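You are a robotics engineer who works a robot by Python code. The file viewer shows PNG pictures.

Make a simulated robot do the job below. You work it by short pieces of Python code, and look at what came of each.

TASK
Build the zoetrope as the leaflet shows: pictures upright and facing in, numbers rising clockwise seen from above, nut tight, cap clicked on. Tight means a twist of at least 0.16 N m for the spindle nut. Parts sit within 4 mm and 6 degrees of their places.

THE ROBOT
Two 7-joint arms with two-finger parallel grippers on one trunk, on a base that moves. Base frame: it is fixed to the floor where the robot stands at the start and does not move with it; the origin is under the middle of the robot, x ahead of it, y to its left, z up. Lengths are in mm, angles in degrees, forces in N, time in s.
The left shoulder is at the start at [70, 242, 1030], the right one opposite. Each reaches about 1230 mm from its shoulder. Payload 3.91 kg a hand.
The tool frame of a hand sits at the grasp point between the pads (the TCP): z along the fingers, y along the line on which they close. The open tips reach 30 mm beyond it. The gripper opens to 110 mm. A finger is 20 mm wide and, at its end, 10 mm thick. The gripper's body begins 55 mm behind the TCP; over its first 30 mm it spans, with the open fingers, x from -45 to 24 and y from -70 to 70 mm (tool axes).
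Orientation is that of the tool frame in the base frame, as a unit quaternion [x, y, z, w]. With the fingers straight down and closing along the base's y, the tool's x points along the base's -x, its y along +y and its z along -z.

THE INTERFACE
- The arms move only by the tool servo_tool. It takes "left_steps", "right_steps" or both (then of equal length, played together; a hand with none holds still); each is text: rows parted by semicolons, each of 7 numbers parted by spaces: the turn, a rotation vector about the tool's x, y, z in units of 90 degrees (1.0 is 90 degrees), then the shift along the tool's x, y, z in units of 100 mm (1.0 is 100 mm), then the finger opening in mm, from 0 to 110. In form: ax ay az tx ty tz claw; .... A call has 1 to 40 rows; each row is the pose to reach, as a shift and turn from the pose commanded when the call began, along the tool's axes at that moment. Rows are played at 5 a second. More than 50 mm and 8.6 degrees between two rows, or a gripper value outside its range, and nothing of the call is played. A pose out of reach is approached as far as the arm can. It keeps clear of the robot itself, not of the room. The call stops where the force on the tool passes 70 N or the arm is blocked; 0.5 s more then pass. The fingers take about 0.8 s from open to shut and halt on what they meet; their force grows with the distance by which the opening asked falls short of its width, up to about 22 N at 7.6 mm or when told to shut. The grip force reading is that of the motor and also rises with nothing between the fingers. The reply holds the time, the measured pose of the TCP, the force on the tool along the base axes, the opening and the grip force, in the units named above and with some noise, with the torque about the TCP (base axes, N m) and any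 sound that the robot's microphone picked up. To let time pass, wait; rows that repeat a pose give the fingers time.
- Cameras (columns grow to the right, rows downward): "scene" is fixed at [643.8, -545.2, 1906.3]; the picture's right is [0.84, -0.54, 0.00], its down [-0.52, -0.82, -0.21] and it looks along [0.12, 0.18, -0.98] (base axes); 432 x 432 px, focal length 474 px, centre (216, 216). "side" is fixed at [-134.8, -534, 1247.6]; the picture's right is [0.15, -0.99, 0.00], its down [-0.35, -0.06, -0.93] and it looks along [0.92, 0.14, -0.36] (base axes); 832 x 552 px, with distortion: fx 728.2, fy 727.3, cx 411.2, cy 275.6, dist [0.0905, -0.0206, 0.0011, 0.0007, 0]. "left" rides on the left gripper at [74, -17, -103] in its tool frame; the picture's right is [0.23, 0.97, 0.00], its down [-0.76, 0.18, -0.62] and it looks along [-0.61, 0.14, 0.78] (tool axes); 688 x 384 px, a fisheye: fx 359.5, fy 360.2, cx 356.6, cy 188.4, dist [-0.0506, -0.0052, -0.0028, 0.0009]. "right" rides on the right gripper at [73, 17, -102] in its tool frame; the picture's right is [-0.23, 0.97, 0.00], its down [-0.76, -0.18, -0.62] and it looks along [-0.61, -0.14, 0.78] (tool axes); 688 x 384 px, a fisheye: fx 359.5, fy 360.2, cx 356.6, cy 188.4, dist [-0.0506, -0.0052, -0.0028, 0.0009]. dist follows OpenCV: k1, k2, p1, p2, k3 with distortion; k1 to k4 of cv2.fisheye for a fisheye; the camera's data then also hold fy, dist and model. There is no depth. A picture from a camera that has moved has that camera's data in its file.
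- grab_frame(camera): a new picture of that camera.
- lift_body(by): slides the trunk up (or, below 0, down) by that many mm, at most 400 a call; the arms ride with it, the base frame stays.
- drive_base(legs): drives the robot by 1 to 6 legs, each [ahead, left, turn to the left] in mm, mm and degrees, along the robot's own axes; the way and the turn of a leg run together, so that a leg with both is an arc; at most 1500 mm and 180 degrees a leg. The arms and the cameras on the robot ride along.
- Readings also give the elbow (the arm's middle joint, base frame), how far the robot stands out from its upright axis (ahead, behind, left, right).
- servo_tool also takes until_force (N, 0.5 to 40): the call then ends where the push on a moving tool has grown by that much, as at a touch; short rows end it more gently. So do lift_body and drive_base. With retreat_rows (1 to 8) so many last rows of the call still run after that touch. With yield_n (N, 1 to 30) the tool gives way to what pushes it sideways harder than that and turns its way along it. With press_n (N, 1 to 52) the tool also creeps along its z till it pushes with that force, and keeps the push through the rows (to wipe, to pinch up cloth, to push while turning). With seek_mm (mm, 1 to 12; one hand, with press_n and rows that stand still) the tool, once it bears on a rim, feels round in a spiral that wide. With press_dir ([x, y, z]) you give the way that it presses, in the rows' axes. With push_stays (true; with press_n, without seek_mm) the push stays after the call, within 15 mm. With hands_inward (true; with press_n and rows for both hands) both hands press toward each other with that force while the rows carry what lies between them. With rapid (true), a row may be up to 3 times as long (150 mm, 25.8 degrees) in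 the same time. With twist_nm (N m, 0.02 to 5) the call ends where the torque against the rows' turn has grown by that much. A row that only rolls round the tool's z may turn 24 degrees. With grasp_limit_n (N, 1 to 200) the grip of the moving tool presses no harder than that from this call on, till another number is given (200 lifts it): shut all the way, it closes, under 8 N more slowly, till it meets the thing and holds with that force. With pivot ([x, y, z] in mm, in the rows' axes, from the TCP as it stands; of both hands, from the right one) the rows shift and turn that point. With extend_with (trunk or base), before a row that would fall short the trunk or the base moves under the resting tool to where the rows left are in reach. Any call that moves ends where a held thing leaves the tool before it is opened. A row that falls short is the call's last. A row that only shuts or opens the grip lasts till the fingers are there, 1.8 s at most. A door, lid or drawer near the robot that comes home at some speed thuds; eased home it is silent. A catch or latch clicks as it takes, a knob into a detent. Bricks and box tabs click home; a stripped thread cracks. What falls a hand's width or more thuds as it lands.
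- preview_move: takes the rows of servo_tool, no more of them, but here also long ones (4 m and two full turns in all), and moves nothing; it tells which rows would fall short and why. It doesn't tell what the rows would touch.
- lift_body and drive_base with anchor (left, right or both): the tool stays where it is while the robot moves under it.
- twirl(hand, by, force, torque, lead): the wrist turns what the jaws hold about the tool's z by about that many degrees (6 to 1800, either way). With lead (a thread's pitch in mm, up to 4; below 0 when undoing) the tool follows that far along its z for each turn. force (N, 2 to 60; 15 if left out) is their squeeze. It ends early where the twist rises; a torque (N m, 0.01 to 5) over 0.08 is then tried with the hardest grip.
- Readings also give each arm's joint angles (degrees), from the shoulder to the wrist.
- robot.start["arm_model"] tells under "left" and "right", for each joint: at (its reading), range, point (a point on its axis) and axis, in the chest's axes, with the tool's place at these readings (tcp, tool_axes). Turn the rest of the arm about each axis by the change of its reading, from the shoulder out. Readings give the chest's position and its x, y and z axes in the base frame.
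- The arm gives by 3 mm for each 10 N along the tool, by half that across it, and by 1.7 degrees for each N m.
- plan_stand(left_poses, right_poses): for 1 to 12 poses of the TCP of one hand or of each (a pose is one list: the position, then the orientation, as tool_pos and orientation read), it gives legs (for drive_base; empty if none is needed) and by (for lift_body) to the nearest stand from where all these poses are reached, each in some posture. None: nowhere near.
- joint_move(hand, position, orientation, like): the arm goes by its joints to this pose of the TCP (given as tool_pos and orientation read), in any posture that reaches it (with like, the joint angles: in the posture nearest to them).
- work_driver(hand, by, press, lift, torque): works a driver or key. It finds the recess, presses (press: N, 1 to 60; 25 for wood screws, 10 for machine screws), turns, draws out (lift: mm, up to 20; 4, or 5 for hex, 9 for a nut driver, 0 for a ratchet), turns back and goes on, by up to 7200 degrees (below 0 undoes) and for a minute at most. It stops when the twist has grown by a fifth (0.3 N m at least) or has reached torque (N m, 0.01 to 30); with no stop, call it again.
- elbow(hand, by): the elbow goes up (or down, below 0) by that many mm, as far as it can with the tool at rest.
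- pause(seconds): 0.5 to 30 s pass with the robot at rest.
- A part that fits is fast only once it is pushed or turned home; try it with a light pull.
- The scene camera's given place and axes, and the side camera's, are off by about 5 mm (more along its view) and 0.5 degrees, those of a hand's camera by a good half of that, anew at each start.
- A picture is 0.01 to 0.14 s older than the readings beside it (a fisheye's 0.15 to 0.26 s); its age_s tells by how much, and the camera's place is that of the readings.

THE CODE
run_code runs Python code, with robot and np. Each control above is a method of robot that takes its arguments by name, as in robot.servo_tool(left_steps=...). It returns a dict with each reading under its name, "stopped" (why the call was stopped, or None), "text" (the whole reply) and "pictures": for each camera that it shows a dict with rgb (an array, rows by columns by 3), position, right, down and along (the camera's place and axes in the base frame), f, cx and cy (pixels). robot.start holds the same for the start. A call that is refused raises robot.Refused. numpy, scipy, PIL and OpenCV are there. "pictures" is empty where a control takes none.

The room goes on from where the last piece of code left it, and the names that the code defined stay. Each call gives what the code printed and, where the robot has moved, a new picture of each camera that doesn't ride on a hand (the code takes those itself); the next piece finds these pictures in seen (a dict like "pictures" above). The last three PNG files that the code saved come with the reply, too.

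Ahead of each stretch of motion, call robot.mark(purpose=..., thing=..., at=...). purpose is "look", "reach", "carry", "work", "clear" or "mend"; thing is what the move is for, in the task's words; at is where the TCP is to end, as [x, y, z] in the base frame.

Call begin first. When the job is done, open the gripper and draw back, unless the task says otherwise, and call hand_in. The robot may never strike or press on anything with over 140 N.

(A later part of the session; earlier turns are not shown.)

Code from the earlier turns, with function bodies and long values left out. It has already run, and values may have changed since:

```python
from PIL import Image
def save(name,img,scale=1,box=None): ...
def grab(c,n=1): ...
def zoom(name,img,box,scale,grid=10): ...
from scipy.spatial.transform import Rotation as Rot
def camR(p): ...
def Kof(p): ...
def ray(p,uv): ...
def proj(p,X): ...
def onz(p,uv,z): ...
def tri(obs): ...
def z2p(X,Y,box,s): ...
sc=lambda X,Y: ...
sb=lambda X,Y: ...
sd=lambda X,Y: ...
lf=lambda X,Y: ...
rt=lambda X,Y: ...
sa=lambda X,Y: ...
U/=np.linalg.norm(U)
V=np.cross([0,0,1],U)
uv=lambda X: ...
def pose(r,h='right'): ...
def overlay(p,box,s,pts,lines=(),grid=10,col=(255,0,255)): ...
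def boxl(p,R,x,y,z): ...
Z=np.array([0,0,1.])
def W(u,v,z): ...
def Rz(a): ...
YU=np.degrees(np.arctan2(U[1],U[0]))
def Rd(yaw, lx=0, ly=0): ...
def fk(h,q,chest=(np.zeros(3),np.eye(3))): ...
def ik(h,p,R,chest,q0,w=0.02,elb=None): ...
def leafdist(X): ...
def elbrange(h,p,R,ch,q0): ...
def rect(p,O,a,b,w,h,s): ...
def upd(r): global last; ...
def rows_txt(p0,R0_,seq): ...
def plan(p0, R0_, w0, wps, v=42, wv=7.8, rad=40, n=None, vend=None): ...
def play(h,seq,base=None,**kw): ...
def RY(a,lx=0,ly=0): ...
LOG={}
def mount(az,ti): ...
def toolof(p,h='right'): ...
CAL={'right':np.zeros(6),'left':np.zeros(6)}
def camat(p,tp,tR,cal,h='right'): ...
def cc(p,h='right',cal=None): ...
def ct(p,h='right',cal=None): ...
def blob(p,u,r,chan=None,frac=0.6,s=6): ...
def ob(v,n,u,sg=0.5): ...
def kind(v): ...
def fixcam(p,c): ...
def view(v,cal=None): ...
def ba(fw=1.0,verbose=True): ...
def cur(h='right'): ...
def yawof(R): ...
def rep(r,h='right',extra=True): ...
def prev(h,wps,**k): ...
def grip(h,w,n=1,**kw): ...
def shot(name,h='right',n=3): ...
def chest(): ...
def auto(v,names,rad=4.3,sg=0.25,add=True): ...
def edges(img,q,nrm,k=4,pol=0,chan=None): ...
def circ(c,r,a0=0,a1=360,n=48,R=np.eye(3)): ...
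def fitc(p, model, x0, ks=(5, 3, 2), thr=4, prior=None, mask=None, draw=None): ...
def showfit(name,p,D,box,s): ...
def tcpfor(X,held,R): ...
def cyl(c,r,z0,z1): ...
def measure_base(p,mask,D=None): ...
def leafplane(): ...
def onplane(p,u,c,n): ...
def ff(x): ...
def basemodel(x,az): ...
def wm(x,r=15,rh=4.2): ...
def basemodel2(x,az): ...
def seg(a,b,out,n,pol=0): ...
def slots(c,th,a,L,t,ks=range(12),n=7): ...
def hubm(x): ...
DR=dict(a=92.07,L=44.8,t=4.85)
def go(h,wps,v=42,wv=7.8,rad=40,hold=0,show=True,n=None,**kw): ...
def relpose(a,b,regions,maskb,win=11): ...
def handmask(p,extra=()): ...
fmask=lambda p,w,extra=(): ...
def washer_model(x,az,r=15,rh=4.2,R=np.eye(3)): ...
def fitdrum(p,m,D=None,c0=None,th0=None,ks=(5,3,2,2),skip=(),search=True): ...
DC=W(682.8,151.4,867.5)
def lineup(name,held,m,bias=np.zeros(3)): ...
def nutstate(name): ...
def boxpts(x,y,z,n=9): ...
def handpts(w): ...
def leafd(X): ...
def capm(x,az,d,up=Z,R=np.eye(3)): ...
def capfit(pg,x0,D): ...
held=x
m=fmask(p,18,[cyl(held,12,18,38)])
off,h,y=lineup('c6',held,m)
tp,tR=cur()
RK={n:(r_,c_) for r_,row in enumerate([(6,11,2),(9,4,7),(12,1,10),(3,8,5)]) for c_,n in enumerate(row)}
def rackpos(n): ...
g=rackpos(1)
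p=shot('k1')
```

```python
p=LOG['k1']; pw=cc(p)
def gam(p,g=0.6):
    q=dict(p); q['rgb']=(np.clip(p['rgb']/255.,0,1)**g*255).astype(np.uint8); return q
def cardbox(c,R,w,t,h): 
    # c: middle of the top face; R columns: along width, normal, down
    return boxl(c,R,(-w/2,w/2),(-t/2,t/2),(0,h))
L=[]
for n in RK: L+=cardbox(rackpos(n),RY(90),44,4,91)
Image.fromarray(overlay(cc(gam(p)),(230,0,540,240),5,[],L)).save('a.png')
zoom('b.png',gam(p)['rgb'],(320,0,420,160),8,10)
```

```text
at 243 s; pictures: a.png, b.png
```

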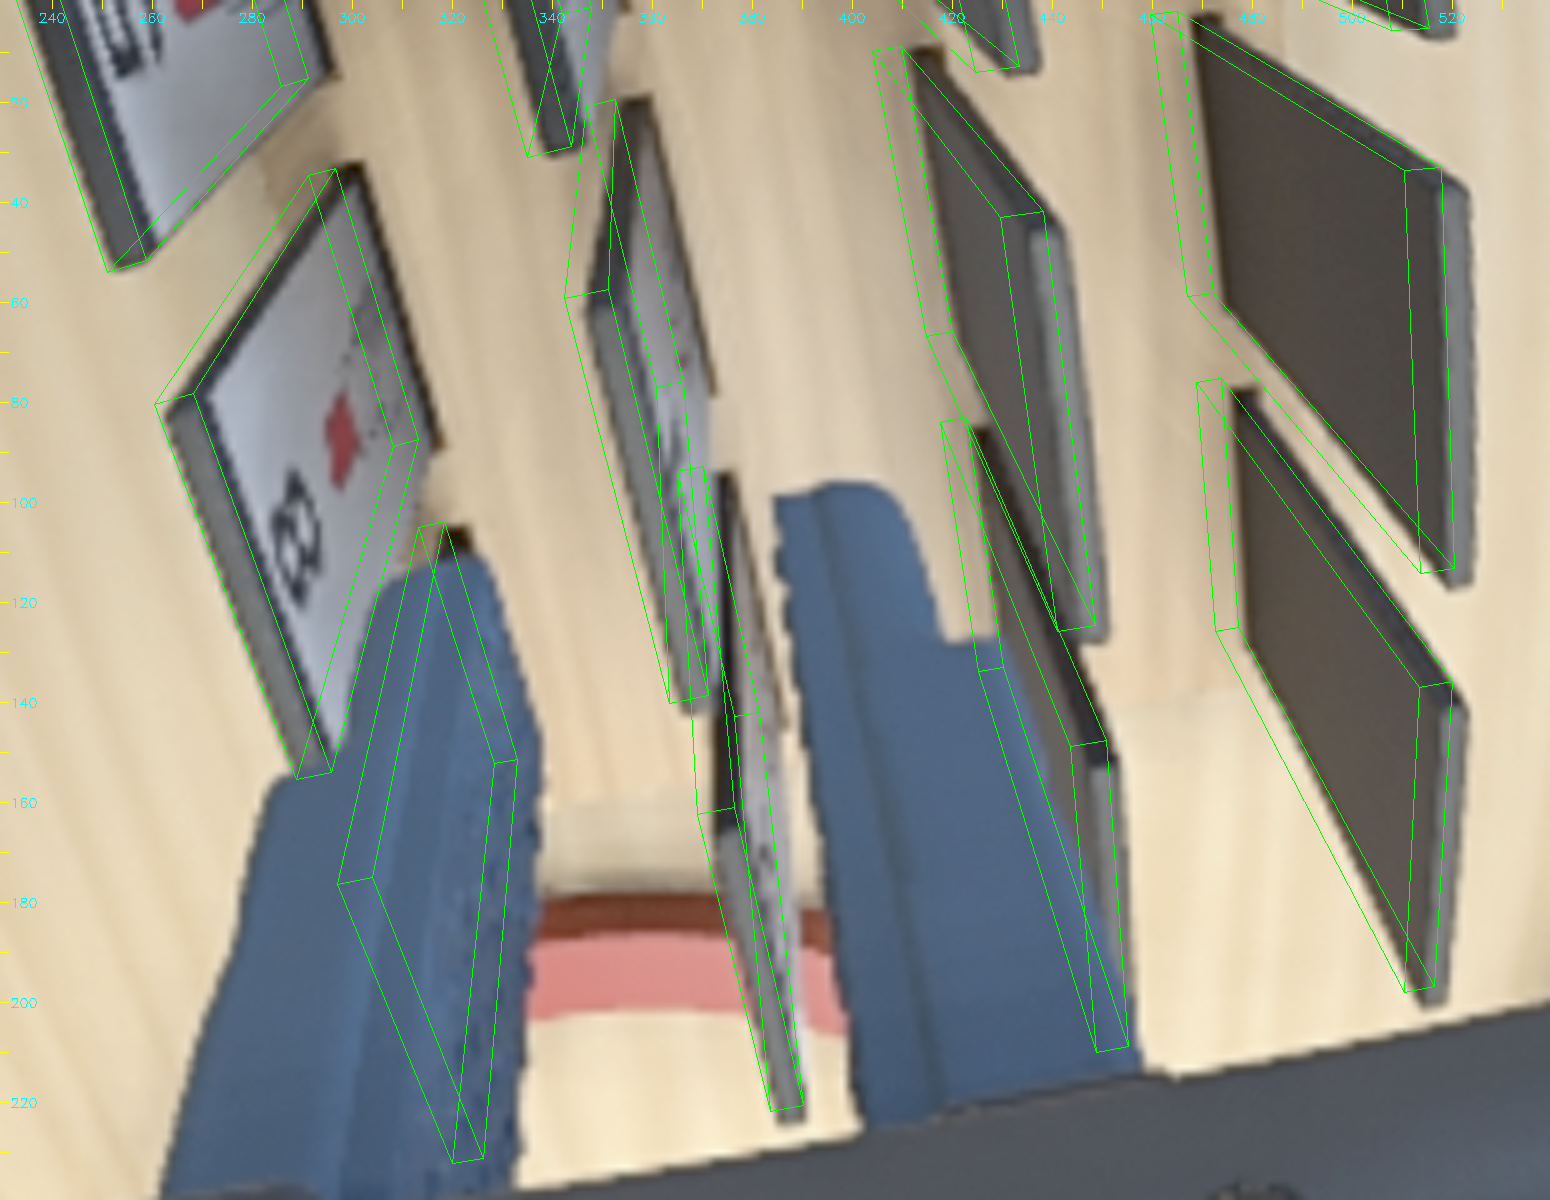

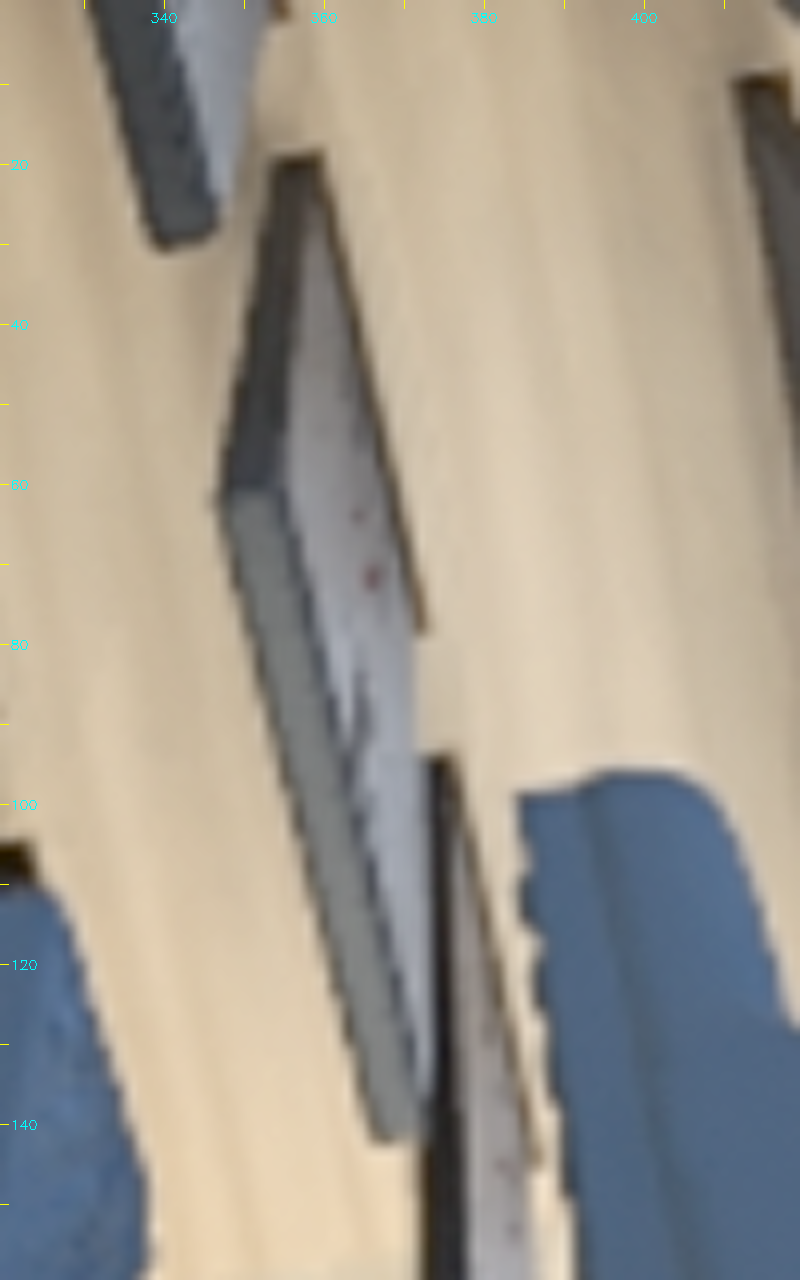

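```python
def boxedges(c,R,w,t,h,cam,n=(10,2,14),crease=False,zr=(0,1),bottom=True,inset=1.2):
    half=np.array([w/2,t/2,h/2]); ctr=c+R[:,2]*h/2; loc=R.T@(cam-ctr); M=[]
    for ax in range(3):
        o=[a for a in range(3) if a!=ax]
        for s0 in(-1,1):
            for s1 in(-1,1):
                v0=s0*loc[o[0]]>half[o[0]]; v1=s1*loc[o[1]]>half[o[1]]
                sil=v0!=v1
                if not(sil or (crease and v0 and v1)): continue
                if not bottom and ax!=2 and s1==1: continue
                a=np.zeros(3); a[o[0]]=s0*half[o[0]]; a[o[1]]=s1*half[o[1]]; b=a.copy(); a[ax]=-half[ax]+inset; b[ax]=half[ax]-inset
                if ax==2: a[2]+=zr[0]*h; b[2]-=(1-zr[1])*h
                out=np.zeros(3); out[o[0]]=s0; out[o[1]]=s1
                M.append(seg(ctr+R@a,ctr+R@b,R@out,n[ax]))
    return M
def fitrack(p,n,c0,D=None,free=False,w=44,t=4,mask=None,h=91):
    pw=cc(p); cam0=pw['position']
    def mod(x):
        R=RY(90+x[3],x[4],0); camfix=x[:3]+R@(RY(90,1.5).T@(cam0-c0))
        return boxedges(x[:3],R,x[5] if free else w,x[6] if free else t,h,camfix,zr=(0,0.9),bottom=False)
    x0=[*c0,0,1.5]+([w,t] if free else [])
    return fitc(pw,mod,x0,ks=(5,3,2),thr=6,mask=mask,draw=D,prior=lambda y:[(y[2]-c0[2])*(10 if free else 0.5),y[3]*0.3,(y[4]-1.5)*0.2])
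print(uv(RY(90,1.5)[:,2]))
D=[]; m=fmask(p,22)
for n in (1,8,4,11,6,12):
    x,i=fitrack(gam(p),n,rackpos(n)+W(-1.8,1,0),D,free=True,mask=m); print(n,uv(x[:3]),x[3:],i)
showfit('a.png',gam(p),D,(230,0,540,240),4)
```

```text
[ 0.03 -0.   -1.  ]
Traceback (most recent call last):
  File "code67", line 26, in <module>
    x,i=fitrack(gam(p),n,rackpos(n)+W(-1.8,1,0),D,free=True,mask=m); print(n,uv(x[:3]),x[3:],i)
        ~~~~~~~^^^^^^^^^^^^^^^^^^^^^^^^^^^^^^^^^^^^^^^^^^^^^^^^^^^^
  File "code67", line 22, in fitrack
    return fitc(pw,mod,x0,ks=(5,3,2),thr=6,mask=mask,draw=D,prior=lambda y:[(y[2]-c0[2])*(10 if free else 0.5),y[3]*0.3,(y[4]-1.5)*0.2])
  File "code20", line 33, in fitc
    s=least_squares(f,x,loss='cauchy',f_scale=0.5); x=s.x
  File "code20", line 31, in f
    e=((proj(p,np.concatenate([m[0] for m in model(y)]))-T)*N).sum(1)*Wt
        ~~~~~~~~~~~~~~~~~~~~~~~~~~~~~~~~~~~~~~~~~~~~~~~~^~
ValueError: operands could not be broadcast together with shapes (50,2) (40,2)
at 243 s; pictures: none, as the robot has not moved
```

```python
def boxedges(c,R,w,t,h,vis,n=(10,2,14),crease=False,zr=(0,1),bottom=True,inset=1.2):
    # vis: per axis -1,0,1: which face is seen
    half=np.array([w/2,t/2,h/2]); ctr=c+R[:,2]*h/2; M=[]
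    for ax in range(3):
        o=[a for a in range(3) if a!=ax]
        for s0 in(-1,1):
            for s1 in(-1,1):
                v0=vis[o[0]]==s0; v1=vis[o[1]]==s1
                if not(v0!=v1 or (crease and v0 and v1)): continue
                if not bottom and ax!=2 and s1==1: continue
                a=np.zeros(3); a[o[0]]=s0*half[o[0]]; a[o[1]]=s1*half[o[1]]; b=a.copy(); a[ax]=-half[ax]+inset; b[ax]=half[ax]-inset
                if ax==2: a[2]+=zr[0]*h; b[2]-=(1-zr[1])*h
                out=np.zeros(3); out[o[0]]=s0; out[o[1]]=s1
                M.append(seg(ctr+R@a,ctr+R@b,R@out,n[ax]))
    return M
def visof(c,R,w,t,h,cam):
    loc=R.T@(cam-c-R[:,2]*h/2); return np.sign(loc)*(np.abs(loc)>np.array([w/2,t/2,h/2]))
def fitrack(p,c0,D=None,free=False,w=44,t=4,mask=None,h=91,l0=-1.3):
    pw=cc(p); vis=visof(c0,RY(90,l0),w,t,h,pw['position'])
    mod=lambda x:boxedges(x[:3],RY(90+x[3],x[4],0),x[5] if free else w,x[6] if free else t,h,vis,zr=(0,0.9),bottom=False)
    x0=[*c0,0,l0]+([w,t] if free else [])
    return fitc(pw,mod,x0,ks=(5,3,2),thr=6,mask=mask,draw=D,prior=lambda y:[(y[2]-c0[2])*(10 if free else 0.5),y[3]*0.3,(y[4]-l0)*0.2])
D=[]; m=fmask(p,22)
for n in (1,8,4,11,6,12):
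    x,i=fitrack(gam(p),rackpos(n)+W(-1.8,1,0),D,free=True,mask=m); print(n,uv(x[:3]),x[3:],i)
showfit('a.png',gam(p),D,(230,0,540,240),4)
```

```text
1 [929.37 -86.65 882.  ] [-0.26 -1.68 43.61  4.21] (40, 40, 0.16)
8 [-8478.51   163.72   882.  ] [   -0.55    -1.34   222.35 19070.42] (20, 40, 0.05)
4 [888.66 -86.5  882.  ] [-0.55 -1.77 43.67  3.98] (40, 40, 0.13)
11 [847.38 -86.47 882.  ] [-0.55 -1.64 44.    3.26] (40, 40, 0.09)
6 [846.47 -23.33 882.  ] [-0.35 -1.68 51.03  0.48] (36, 40, 0.09)
12 [-19042875.59   3533495.01       882.  ] [       0.66       -1.16  6974852.5  38093476.06] (15, 40, 0.18)
at 243 s; pictures: a.png
```

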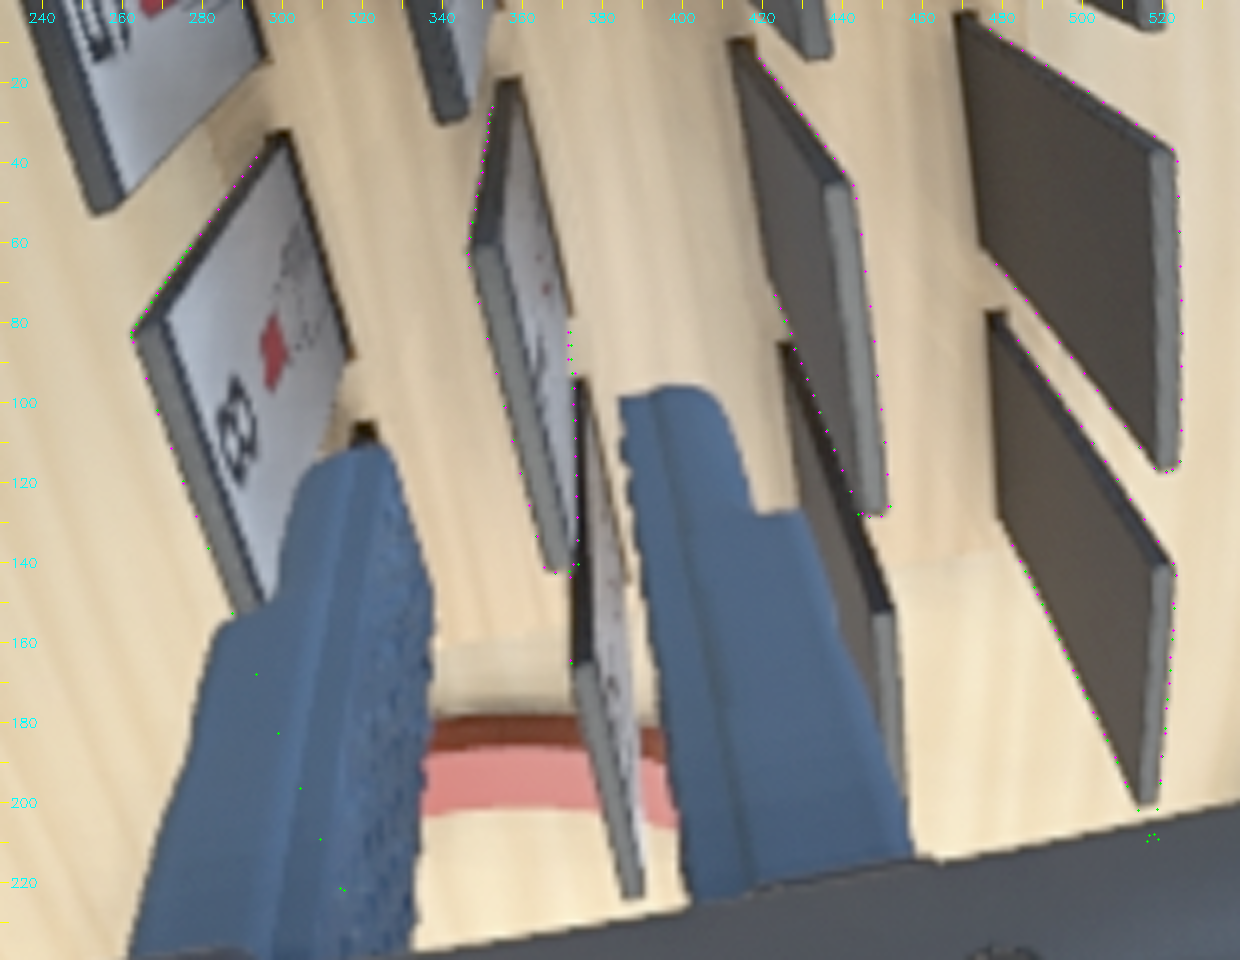

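```python
def rackpos(n): r_,c_=RK[n]; return W(848.3+40.3*r_,-86.6+58*(1-c_)-0.3*(r_-2),881)
def slotpos(phi,c=None): 
    a=np.radians(YU+phi); return (DC if c is None else c)+DR['a']*np.array([np.cos(a),np.sin(a),0])
def testpath(n,gy,phi,y0=90):
    b=cur(); g=rackpos(n); seq=[]
    for s in np.linspace(0,1,5)[1:]: seq.append((b[0]+(g+Z*60-b[0])*s,RY(y0+(gy-y0)*s),22))
    seq+=[(g+Z*6,RY(gy),22),(g+Z*150,RY(gy),22)]
    t=slotpos(phi); hi=np.r_[t[:2],1075]; a=g+Z*190
    for s in np.linspace(0,1,7)[1:]: seq.append((a+(hi-a)*s,RY(gy+phi*s),22))
    seq+=[(np.r_[t[:2],955],RY(gy+phi),22)]
    return robot.preview_move(right_steps=rows_txt(*b,seq))['text']
for phi in (-150,-120,-90,-60,0,90,150,180,210): print(phi,testpath(1,90,phi))
for n in (3,8,5,10,1,4,2): print(n,testpath(n,-90,210))
```

```text
-150 right hand would fall short: row 11, 12, 13 (row 11: joint 4 at its end (1 is at the shoulder); short by 43.0 mm and 16.0 degrees; another posture of the arm reaches the last pose; with extend_with the robot looks for a place from which the rows are in reach)
-120 right hand would fall short: row 11, 12, 13 (row 11: joint 4 at its end (1 is at the shoulder); short by 29.0 mm and 10.0 degrees; another posture of the arm reaches the last pose; with extend_with the robot looks for a place from which the rows are in reach)
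-90 right hand would fall short: row 12 (row 12: joint 4 at its end (1 is at the shoulder); short by 13.0 mm and 4.0 degrees; another posture of the arm reaches the last pose; with extend_with the robot looks for a place from which the rows are in reach)
-60 every row is in reach
0 every row is in reach
90 every row is in reach
150 every row is in reach
180 every row is in reach
210 right hand would fall short: row 11, 12, 13 (row 11: joint 4 at its end (1 is at the shoulder); short by 45.0 mm and 25.0 degrees; another posture of the arm reaches the last pose; with extend_with the robot looks for a place from which the rows are in reach)
3 right hand would fall short: row 12, 13 (row 12: joint 4 at its end (1 is at the shoulder); short by 66.0 mm and 35.0 degrees; another posture of the arm reaches the last pose; with extend_with the robot looks for a place from which the rows are in reach)
8 right hand would fall short: row 11, 12, 13 (row 11: joint 4 at its end (1 is at the shoulder); short by 26.0 mm and 13.0 degrees; another posture of the arm reaches the last pose; with extend_with the robot looks for a place from which the rows are in reach)
5 right hand would fall short: row 11, 12, 13 (row 11: joint 4 at its end (1 is at the shoulder); short by 58.0 mm and 27.0 degrees; another posture of the arm reaches the last pose; with extend_with the robot looks for a place from which the rows are in reach)
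10 right hand would fall short: row 10, 11, 12, 13 (row 10: joint 4 at its end (1 is at the shoulder); short by 15.0 mm and 7.0 degrees; another posture of the arm reaches the last pose; with extend_with the robot looks for a place from which the rows are in reach)
1 right hand would fall short: row 11, 12, 13 (row 11: joint 4 at its end (1 is at the shoulder); short by 45.0 mm and 25.0 degrees; another posture of the arm reaches the last pose; with extend_with the robot looks for a place from which the rows are in reach)
4 right hand would fall short: row 10, 11, 12, 13 (row 10: joint 4 at its end (1 is at the shoulder); short by 12.0 mm and 7.0 degrees; another posture of the arm reaches the last pose; with extend_with the robot looks for a place from which the rows are in reach)
2 right hand would fall short: row 9, 10, 11, 12, 13 (row 9: joint 4 at its end (1 is at the shoulder); short by 46.0 mm and 27.0 degrees; another posture of the arm reaches the last pose; with extend_with the robot looks for a place from which the rows are in reach)
at 243 s; pictures: scene, side
```

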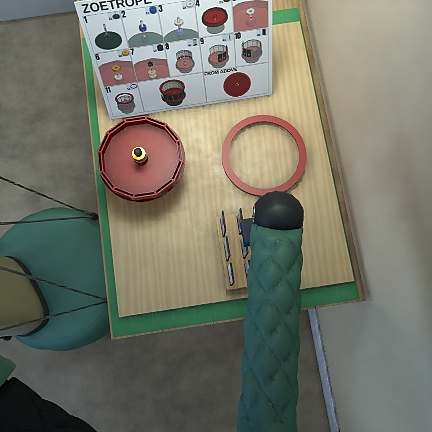

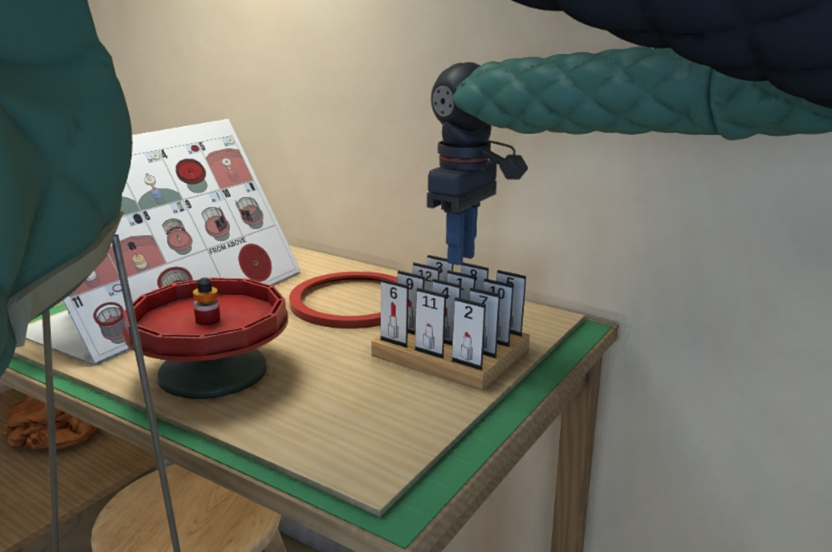

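```python
robot.mark(purpose='reach',thing='picture card 1 (stand back to reach all slots)',at=list(cur()[0]))
d=-U*130
r=upd(robot.drive_base(legs=[[float(d[0]),float(d[1]),0]],anchor='right')); rep(r); print(r['robot x, y, heading'])
for phi in (-150,-120,-90,-60,0,90,150,180,210): print(phi,testpath(1,90,phi))
for n in (3,8,5,10,1,4,2): print(n,testpath(n,-90,210))
```

```text
t=245.7 right uvz=[928.85 -86.62 936.55] yaw=90.14 zax=[-0.12 -0.24] w=22.0 g=0.1 F=[-0.6  0.5  0. ] T=[0.01, -0.02, 0.0] stop=None
   q [ 52.  62. -66. 104.  71. -84. -26.] elbow [ 672. -518. 1190.] chest z 1355.9
[98.3, -41.6, -0.1]
-150 every row is in reach
-120 every row is in reach
-90 every row is in reach
-60 every row is in reach
0 every row is in reach
90 every row is in reach
150 every row is in reach
180 every row is in reach
210 right hand would fall short: row 12, 13 (row 12: joint 7 at its end (1 is at the shoulder); short by 21.0 mm and 11.0 degrees; another posture of the arm reaches the last pose; with extend_with the robot looks for a place from which the rows are in reach)
3 every row is in reach
8 every row is in reach
5 every row is in reach
10 every row is in reach
1 every row is in reach
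4 every row is in reach
2 every row is in reach
at 246 s; pictures: scene, side
```

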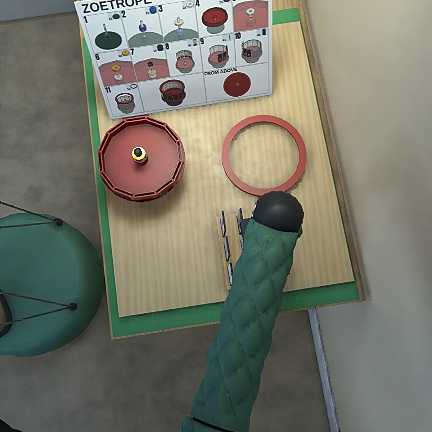

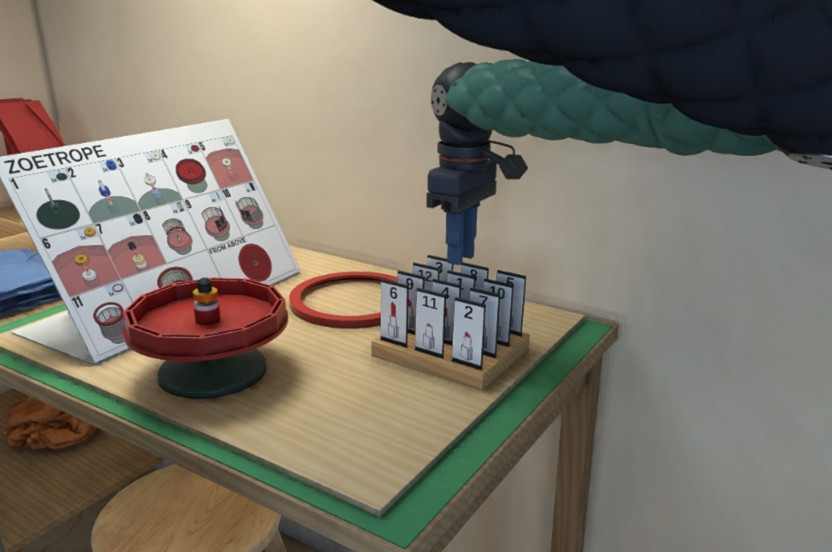

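```python
def findcard(n,D=None):
    p=shot(f'k{n}a'); m=fmask(p,22)
    x,i=fitrack(gam(p),rackpos(n),D,mask=m,l0=-1.7)
    print('card',n,'top',uv(x[:3]),'vs plan',uv(x[:3]-rackpos(n)),'yaw,lean',x[3:],i)
    return x,i
D=[]; x,i=findcard(1,D)
def grasp_pose(x):
    R=RY(90+x[3],x[4],0); b=x[:3]+R[:,2]*95
    return np.r_[b[:2],x[2]+6]+U*0.6, RY(90-0.4)
g,R=grasp_pose(x); print(uv(g))
robot.mark(purpose='reach',thing='picture card 1',at=list(g))
r=go('right',[(g+Z*30,R,22),(g,R,22)],v=16,rad=10)
r=grip('right',0)
p=shot('k1b'); zoom('a.png',gam(p)['rgb'],(280,0,460,240),5,10)
```

```text
card 1 top [928.37 -85.62 881.02] vs plan [-0.53  0.98  0.02] yaw,lean [-0.19 -1.79] (40, 40, 0.18)
[926.   -85.61 887.02]
t=247.3 right uvz=[925.72 -86.84 885.58] yaw=89.71 zax=[-0.31 -0.26] w=22.0 g=0.1 F=[-0.2 -0.5 -0.2] T=[-0.02, -0.01, 0.0] stop=None
   q [ 49.  60. -68. 102.  68. -81. -26.] elbow [ 670. -510. 1170.] chest z 1356.0
t=248.0 right uvz=[927.02 -87.54 885.48] yaw=89.77 zax=[-0.21  0.19] w=3.4 g=22.4 F=[0.1 0.8 0.2] T=[0.01, -0.03, 0.02] stop=None
at 248 s; pictures: scene, side, a.png
```

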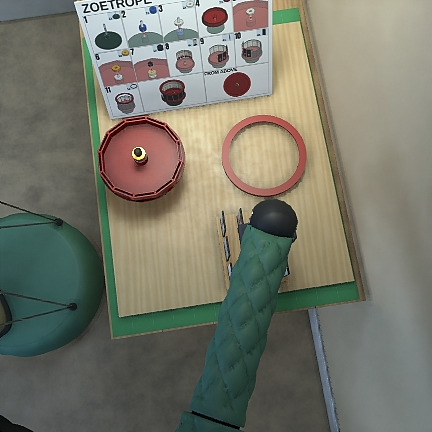

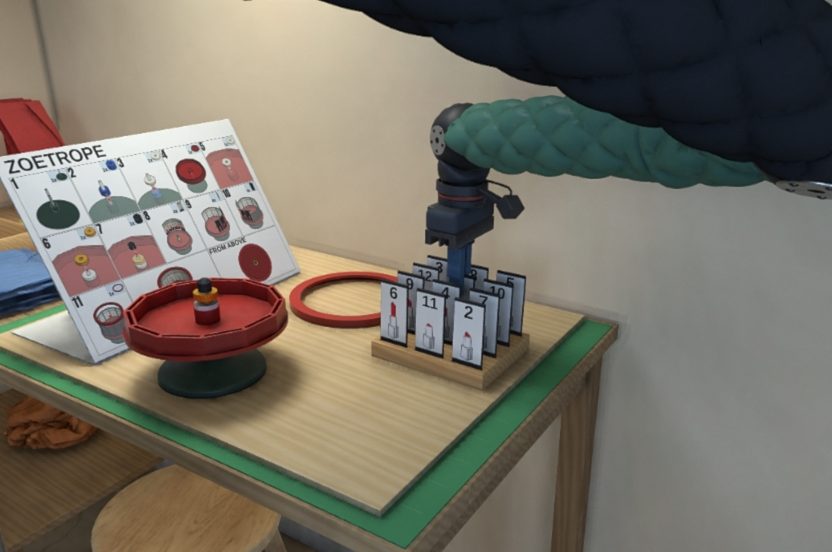

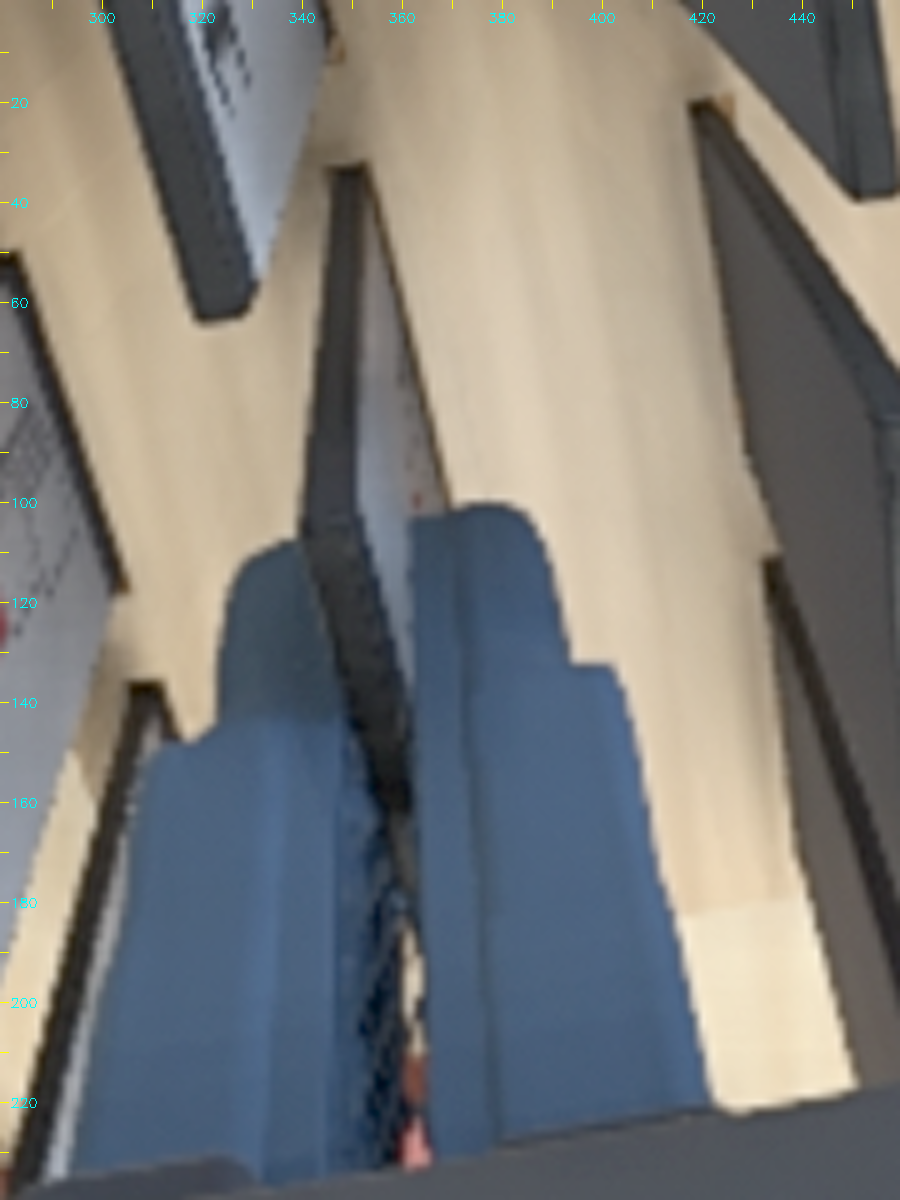

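```python
DC=W(682.5,152,868.6); TH=YU-0.75
PHI={n:((-90-30*(n-1))+150)%360-150 for n in range(1,13)}; print(PHI)
def checked(h,seq,b,**kw):
    t=robot.preview_move(**{h+'_steps':rows_txt(*b,seq[:40])})['text']
    if 'every row is in reach' not in t: raise RuntimeError(t)
    if len(seq)>40:
        t=robot.preview_move(**{h+'_steps':rows_txt(*b,seq[1::2][:39]+[seq[-1]])})['text']
        if 'every row is in reach' not in t: raise RuntimeError(t)
    return play(h,seq,base=b,**kw)
def carry(n,hover,ztr=1030,via=()):
    b=cur(); tp,tR=b; phi=PHI[n]+TH-YU
    pre=[(tp+Z*d,tR,0) for d in(2,7,16,32,58,92)]
    t=slotpos(phi); R=RY(90+phi); y0=yawof(tR)
    pts=[np.r_[tp[:2],ztr]]+list(via)+[np.r_[t[:2],ztr]]
    L=np.r_[0,np.cumsum([np.linalg.norm(a-c) for a,c in zip(pts[1:],pts[:-1])])]
    wps=[(pts[0],tR,0)]
    for j in range(1,len(pts)):
        if abs(phi)>120 and len(pts)==2: wps.append(((pts[0]+pts[1])/2,RY((y0+90+phi)/2),0))
        wps.append((pts[j],RY(y0+(90+phi-y0)*L[j]/L[-1]),0))
    wps.append((np.r_[t[:2],hover],R,0))
    seq=pre+plan(pre[-1][0],tR,0,wps,rad=30); seq+=[seq[-1]]*2
    robot.mark(purpose='carry',thing=f'picture card {n} into its slot',at=[t[0],t[1],957])
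    r=checked('right',seq,b); rep(r); return r
r=carry(1,998)
p=shot('k1c'); zoom('a.png',p['rgb'],(0,0,688,384),2,20); zoom('b.png',gam(p)['rgb'],(310,0,420,130),9,10)
LOG['k1side']=grab('side',8); zoom('c.png',LOG['k1side']['rgb'],(200,190,300,340),6,10)
```

```text
{1: -90, 2: -120, 3: -150, 4: 180, 5: 150, 6: 120, 7: 90, 8: 60, 9: 30, 10: 0, 11: -30, 12: -60}
t=253.5 right uvz=[680.12  61.86 996.22] yaw=-0.83 zax=[ 0.31 -0.37] w=3.1 g=21.9 F=[ 0.3 -0.7  1.1] T=[0.0, 0.03, -0.04] stop=None
   q [  47.   50.  -63.  131.   64. -101.   97.] elbow [ 690. -436. 1112.] chest z 1356.1
at 254 s; pictures: scene, side, a.png, b.png, c.png
```

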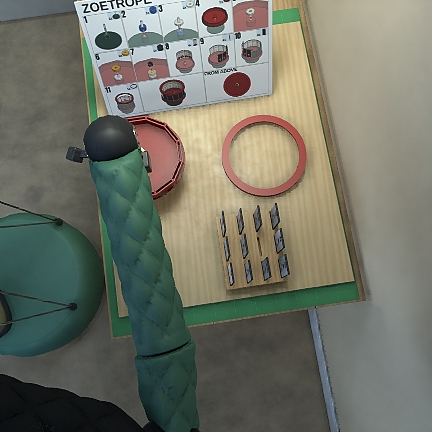

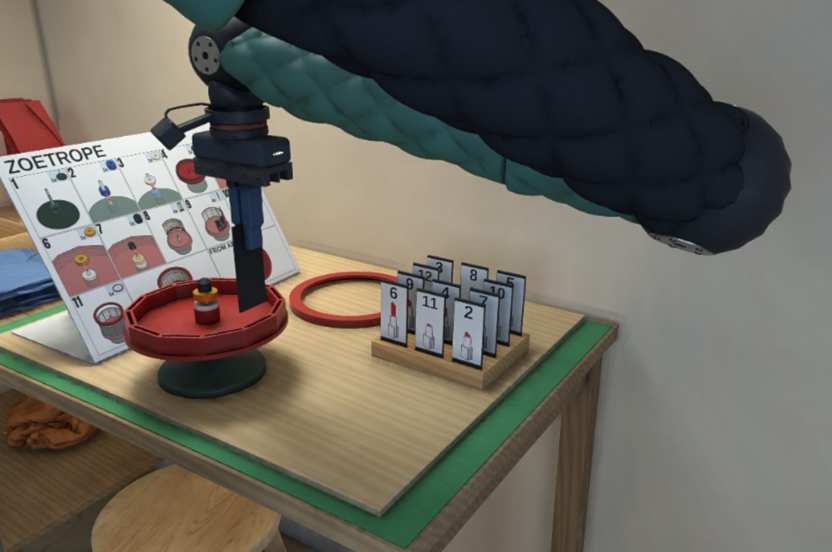

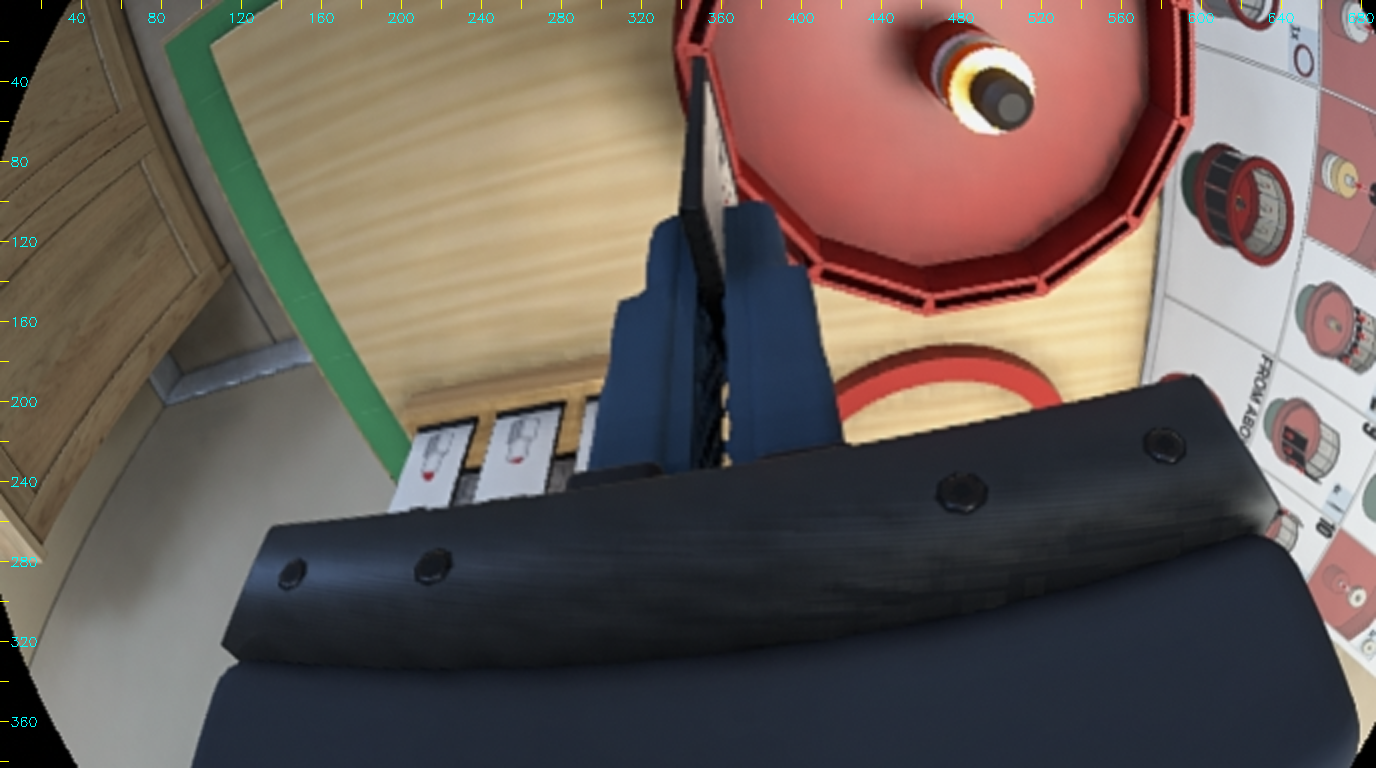

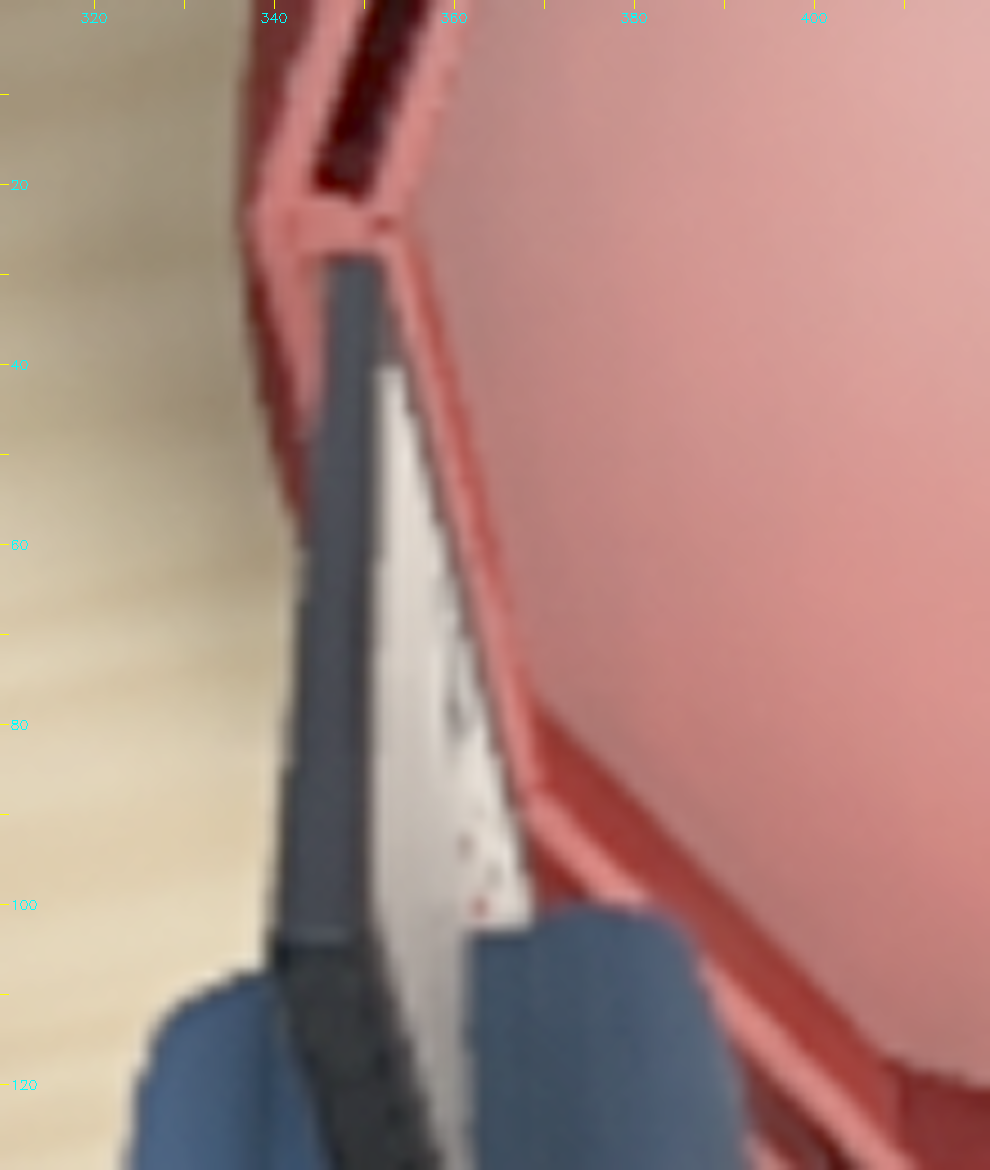

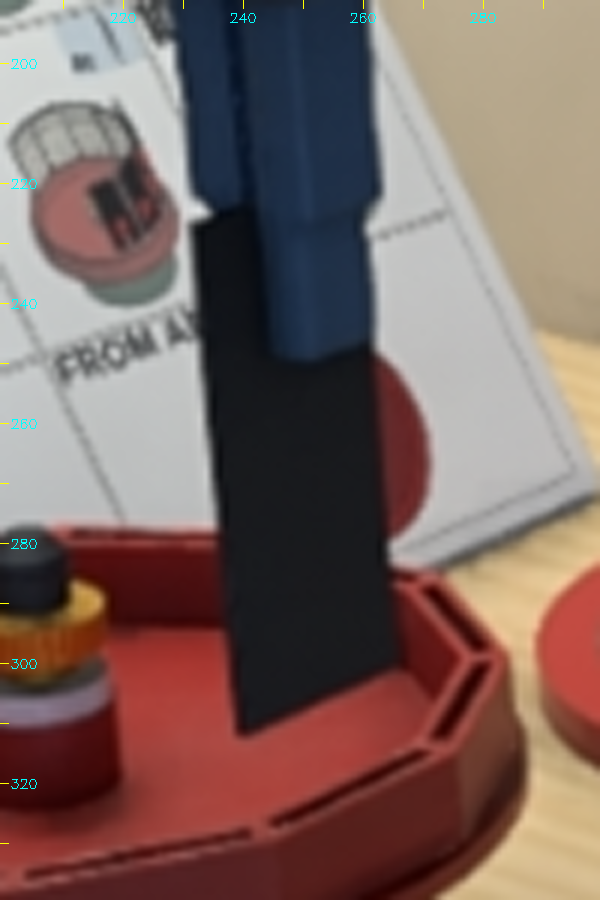

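```python
p=LOG['k1c']; tp,tR=toolof(p); sv=fixcam(LOG['k1side'],CAL['side'])
Q=onplane(sv,[(231.5,227),(239.3,312.3),(266.3,301)],tp-tR[:,1]*2,tR[:,1]); print((Q-tp)@tR,np.linalg.norm(Q[0]-Q[1]),np.linalg.norm(Q[1]-Q[2]))
CL=100.
def cardR(x): return Rot.from_euler('xyz',x[3:6],degrees=True).as_matrix()
def cardmodel(x,L=None,t=4.,w=44.):
    L=L or CL; R=cardR(x); P=lambda a,b,c:x[:3]+R@np.array([a,b,c],float); X,Y,Zz=R.T; h=w/2; k=t/2
    return [seg(P(h,-k,4),P(h,-k,L-2),-Y,16), seg(P(h,k,7),P(h,k,L-26),Y,14,1), seg(P(h,-0.8,L),P(h,0.8,L),Zz,4),
            seg(P(h-3,k,L),P(-h+3,k,L),Zz,14), seg(P(-h,k,L-3),P(-h,k,L-14),-X,4), seg(P(h-1.5,-k,0),P(12,-k,0),-Y,4), seg(P(h,-1,0),P(h,1,0),Zz,4,1),
            seg(P(-h,0.2,0),P(-h,1.2,0),-X,2,1)]
def fitcard(p,x0,D=None,ks=(4,2,1.5),pr=None):
    pt=ct(gam(p)); pr=x0 if pr is None else pr
    return fitc(pt,cardmodel,x0,ks=ks,thr=2.5,draw=D,prior=lambda y:(y-pr)*np.array([0.2,1.5,0.15,0.3,1.0,1.0]))
D=[]; x0=np.array([-1.,-0.1,5,0,0,0])
for CL in (100.,102.,104.):
    D=[]; x,i=fitcard(p,x0,D); print(CL,x,i,'bottom',x[:3]+cardR(x)@[0,0,CL])
showfit('a.png',gam(p),D,(320,10,400,200),7)
```

```text
[[ 25.38  -2.    -1.78]
 [ 27.15  -2.   104.76]
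 [-18.    -2.   106.55]] 106.54918623905107 45.1907306104756
100.0 [-0.65 -0.74  6.53  0.32 -0.5   0.02] (54, 62, 0.19) bottom [ -1.53  -1.3  106.53]
102.0 [-0.5  -0.67  6.08  0.42 -0.85 -0.04] (54, 62, 0.19) bottom [ -2.01  -1.41 108.07]
104.0 [-0.31 -0.57  5.53  0.53 -1.26 -0.16] (55, 62, 0.19) bottom [ -2.6   -1.52 109.5 ]
at 254 s; pictures: a.png
```

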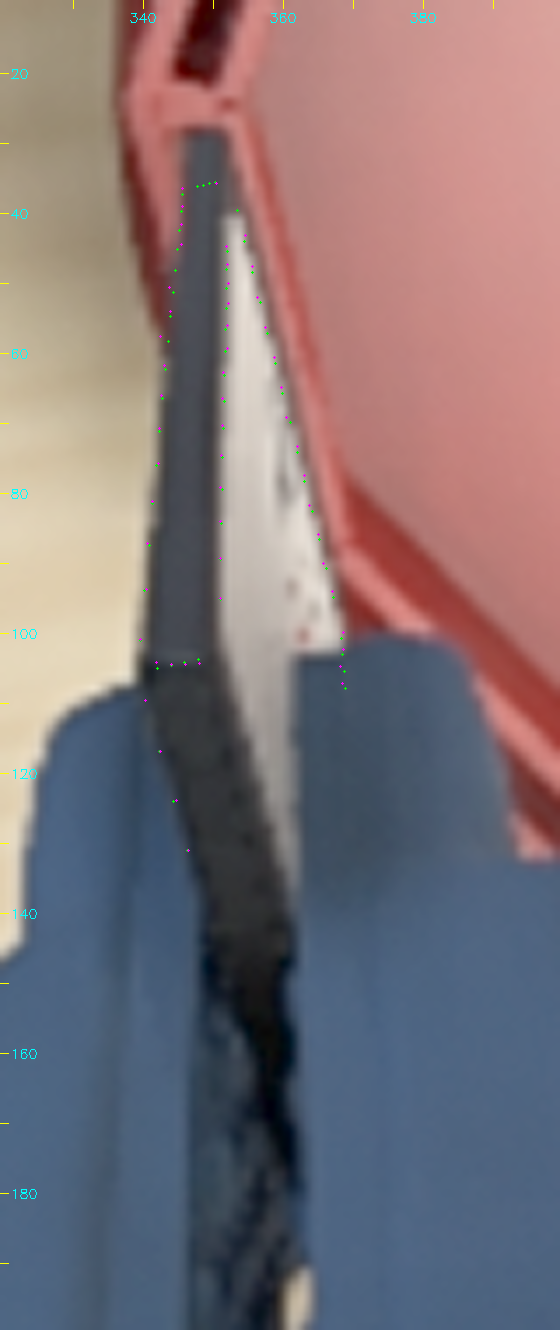

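```python
pt=ct(p)
for u in [(346,103.8),(349,27.7),(361.5,190.5),(351.5,40.3),(368,88)]:
    d=ray(pt,u); print(u,'tan',(d[0]/d[2]).round(4),(d[1]/d[2]).round(4))
print(pt['position'])
zoom('a.png',gam(p,0.5)['rgb'],(335,70,385,210),9,10)
zoom('b.png',gam(LOG['k1b'],0.5)['rgb'],(335,70,385,210),9,10)
```

```text
(346, 103.8) tan -0.4526 -0.1346
(349, 27.7) tan -0.219 -0.0692
(361.5, 190.5) tan -0.7956 -0.1623
(351.5, 40.3) tan -0.2578 -0.0712
(368, 88) tan -0.4158 -0.0579
[  71.03   14.42 -102.84]
at 254 s; pictures: a.png, b.png
```

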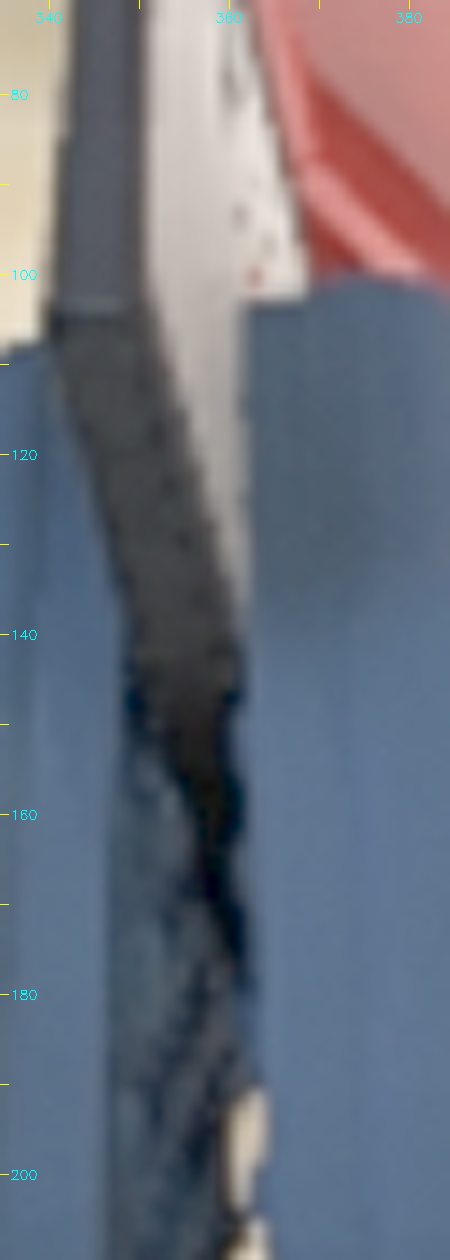

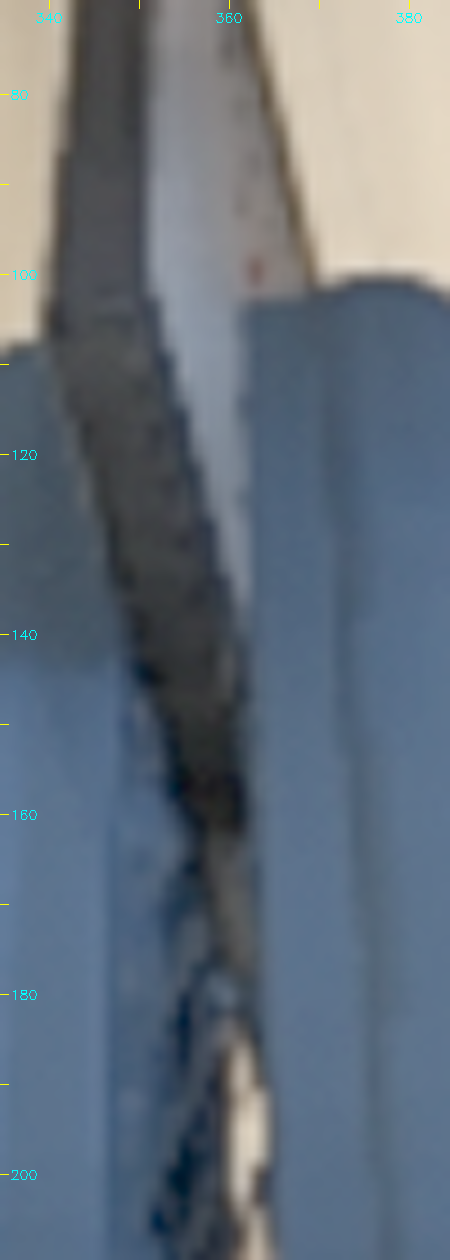

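```python
im=LOG['k1side']; D=[]
sv=fixcam(gam(im,0.6),CAL['side'])
def m_(x):
    R=tR@Rot.from_euler('y',x[2],degrees=True).as_matrix(); c=tp+tR@[x[0],0,x[1]]; P=lambda a,b,cc_:c+R@np.array([a,b,cc_],float); X,Y,Zz=R.T; L=x[3]; h=x[4]/2
    return [seg(P(h,2,3),P(h,2,L-3),X,30),seg(P(-h,-2,36),P(-h,-2,L-3),-X,25),seg(P(h-2,-2,L),P(-h+2,-2,L),Zz,20),seg(P(h-1.5,2,0),P(h-6,2,0),-Zz,4)]
x,i=fitc(sv,m_,[3.5,0,1,105,44],ks=(3,2,1.5),draw=D); print('card in side view',x,i)
def f_(x):
    c=tp+tR@[x[0],0,x[1]]; P=lambda a,b,cc_:c+tR@np.array([a,b,cc_],float); X,Y,Zz=tR.T
    return [seg(P(8,-11.5,30),P(-8,-11.5,30),Zz,10),seg(P(10,-2,4),P(10,-2,27),X,10),seg(P(-10,-11.5,6),P(-10,-11.5,24),-X,10)]
x2,i=fitc(sv,f_,[3,-2],ks=(3,2,1.5),draw=D,thr=2); print('finger',x2,i)
showfit('a.png',sv,D,(220,210,280,320),10)
print('vertical lines: rack cards / spindle in side view give roll', np.degrees(uv(tR[:,2])[:2]))
```

```text
card in side view [  1.59  -0.08   0.91 105.82  41.72] (78, 79, 0.09)
finger [-1.14 -0.51] (30, 30, 0.3)
vertical lines: rack cards / spindle in side view give roll [ 0.31 -0.37]
at 254 s; pictures: a.png
```

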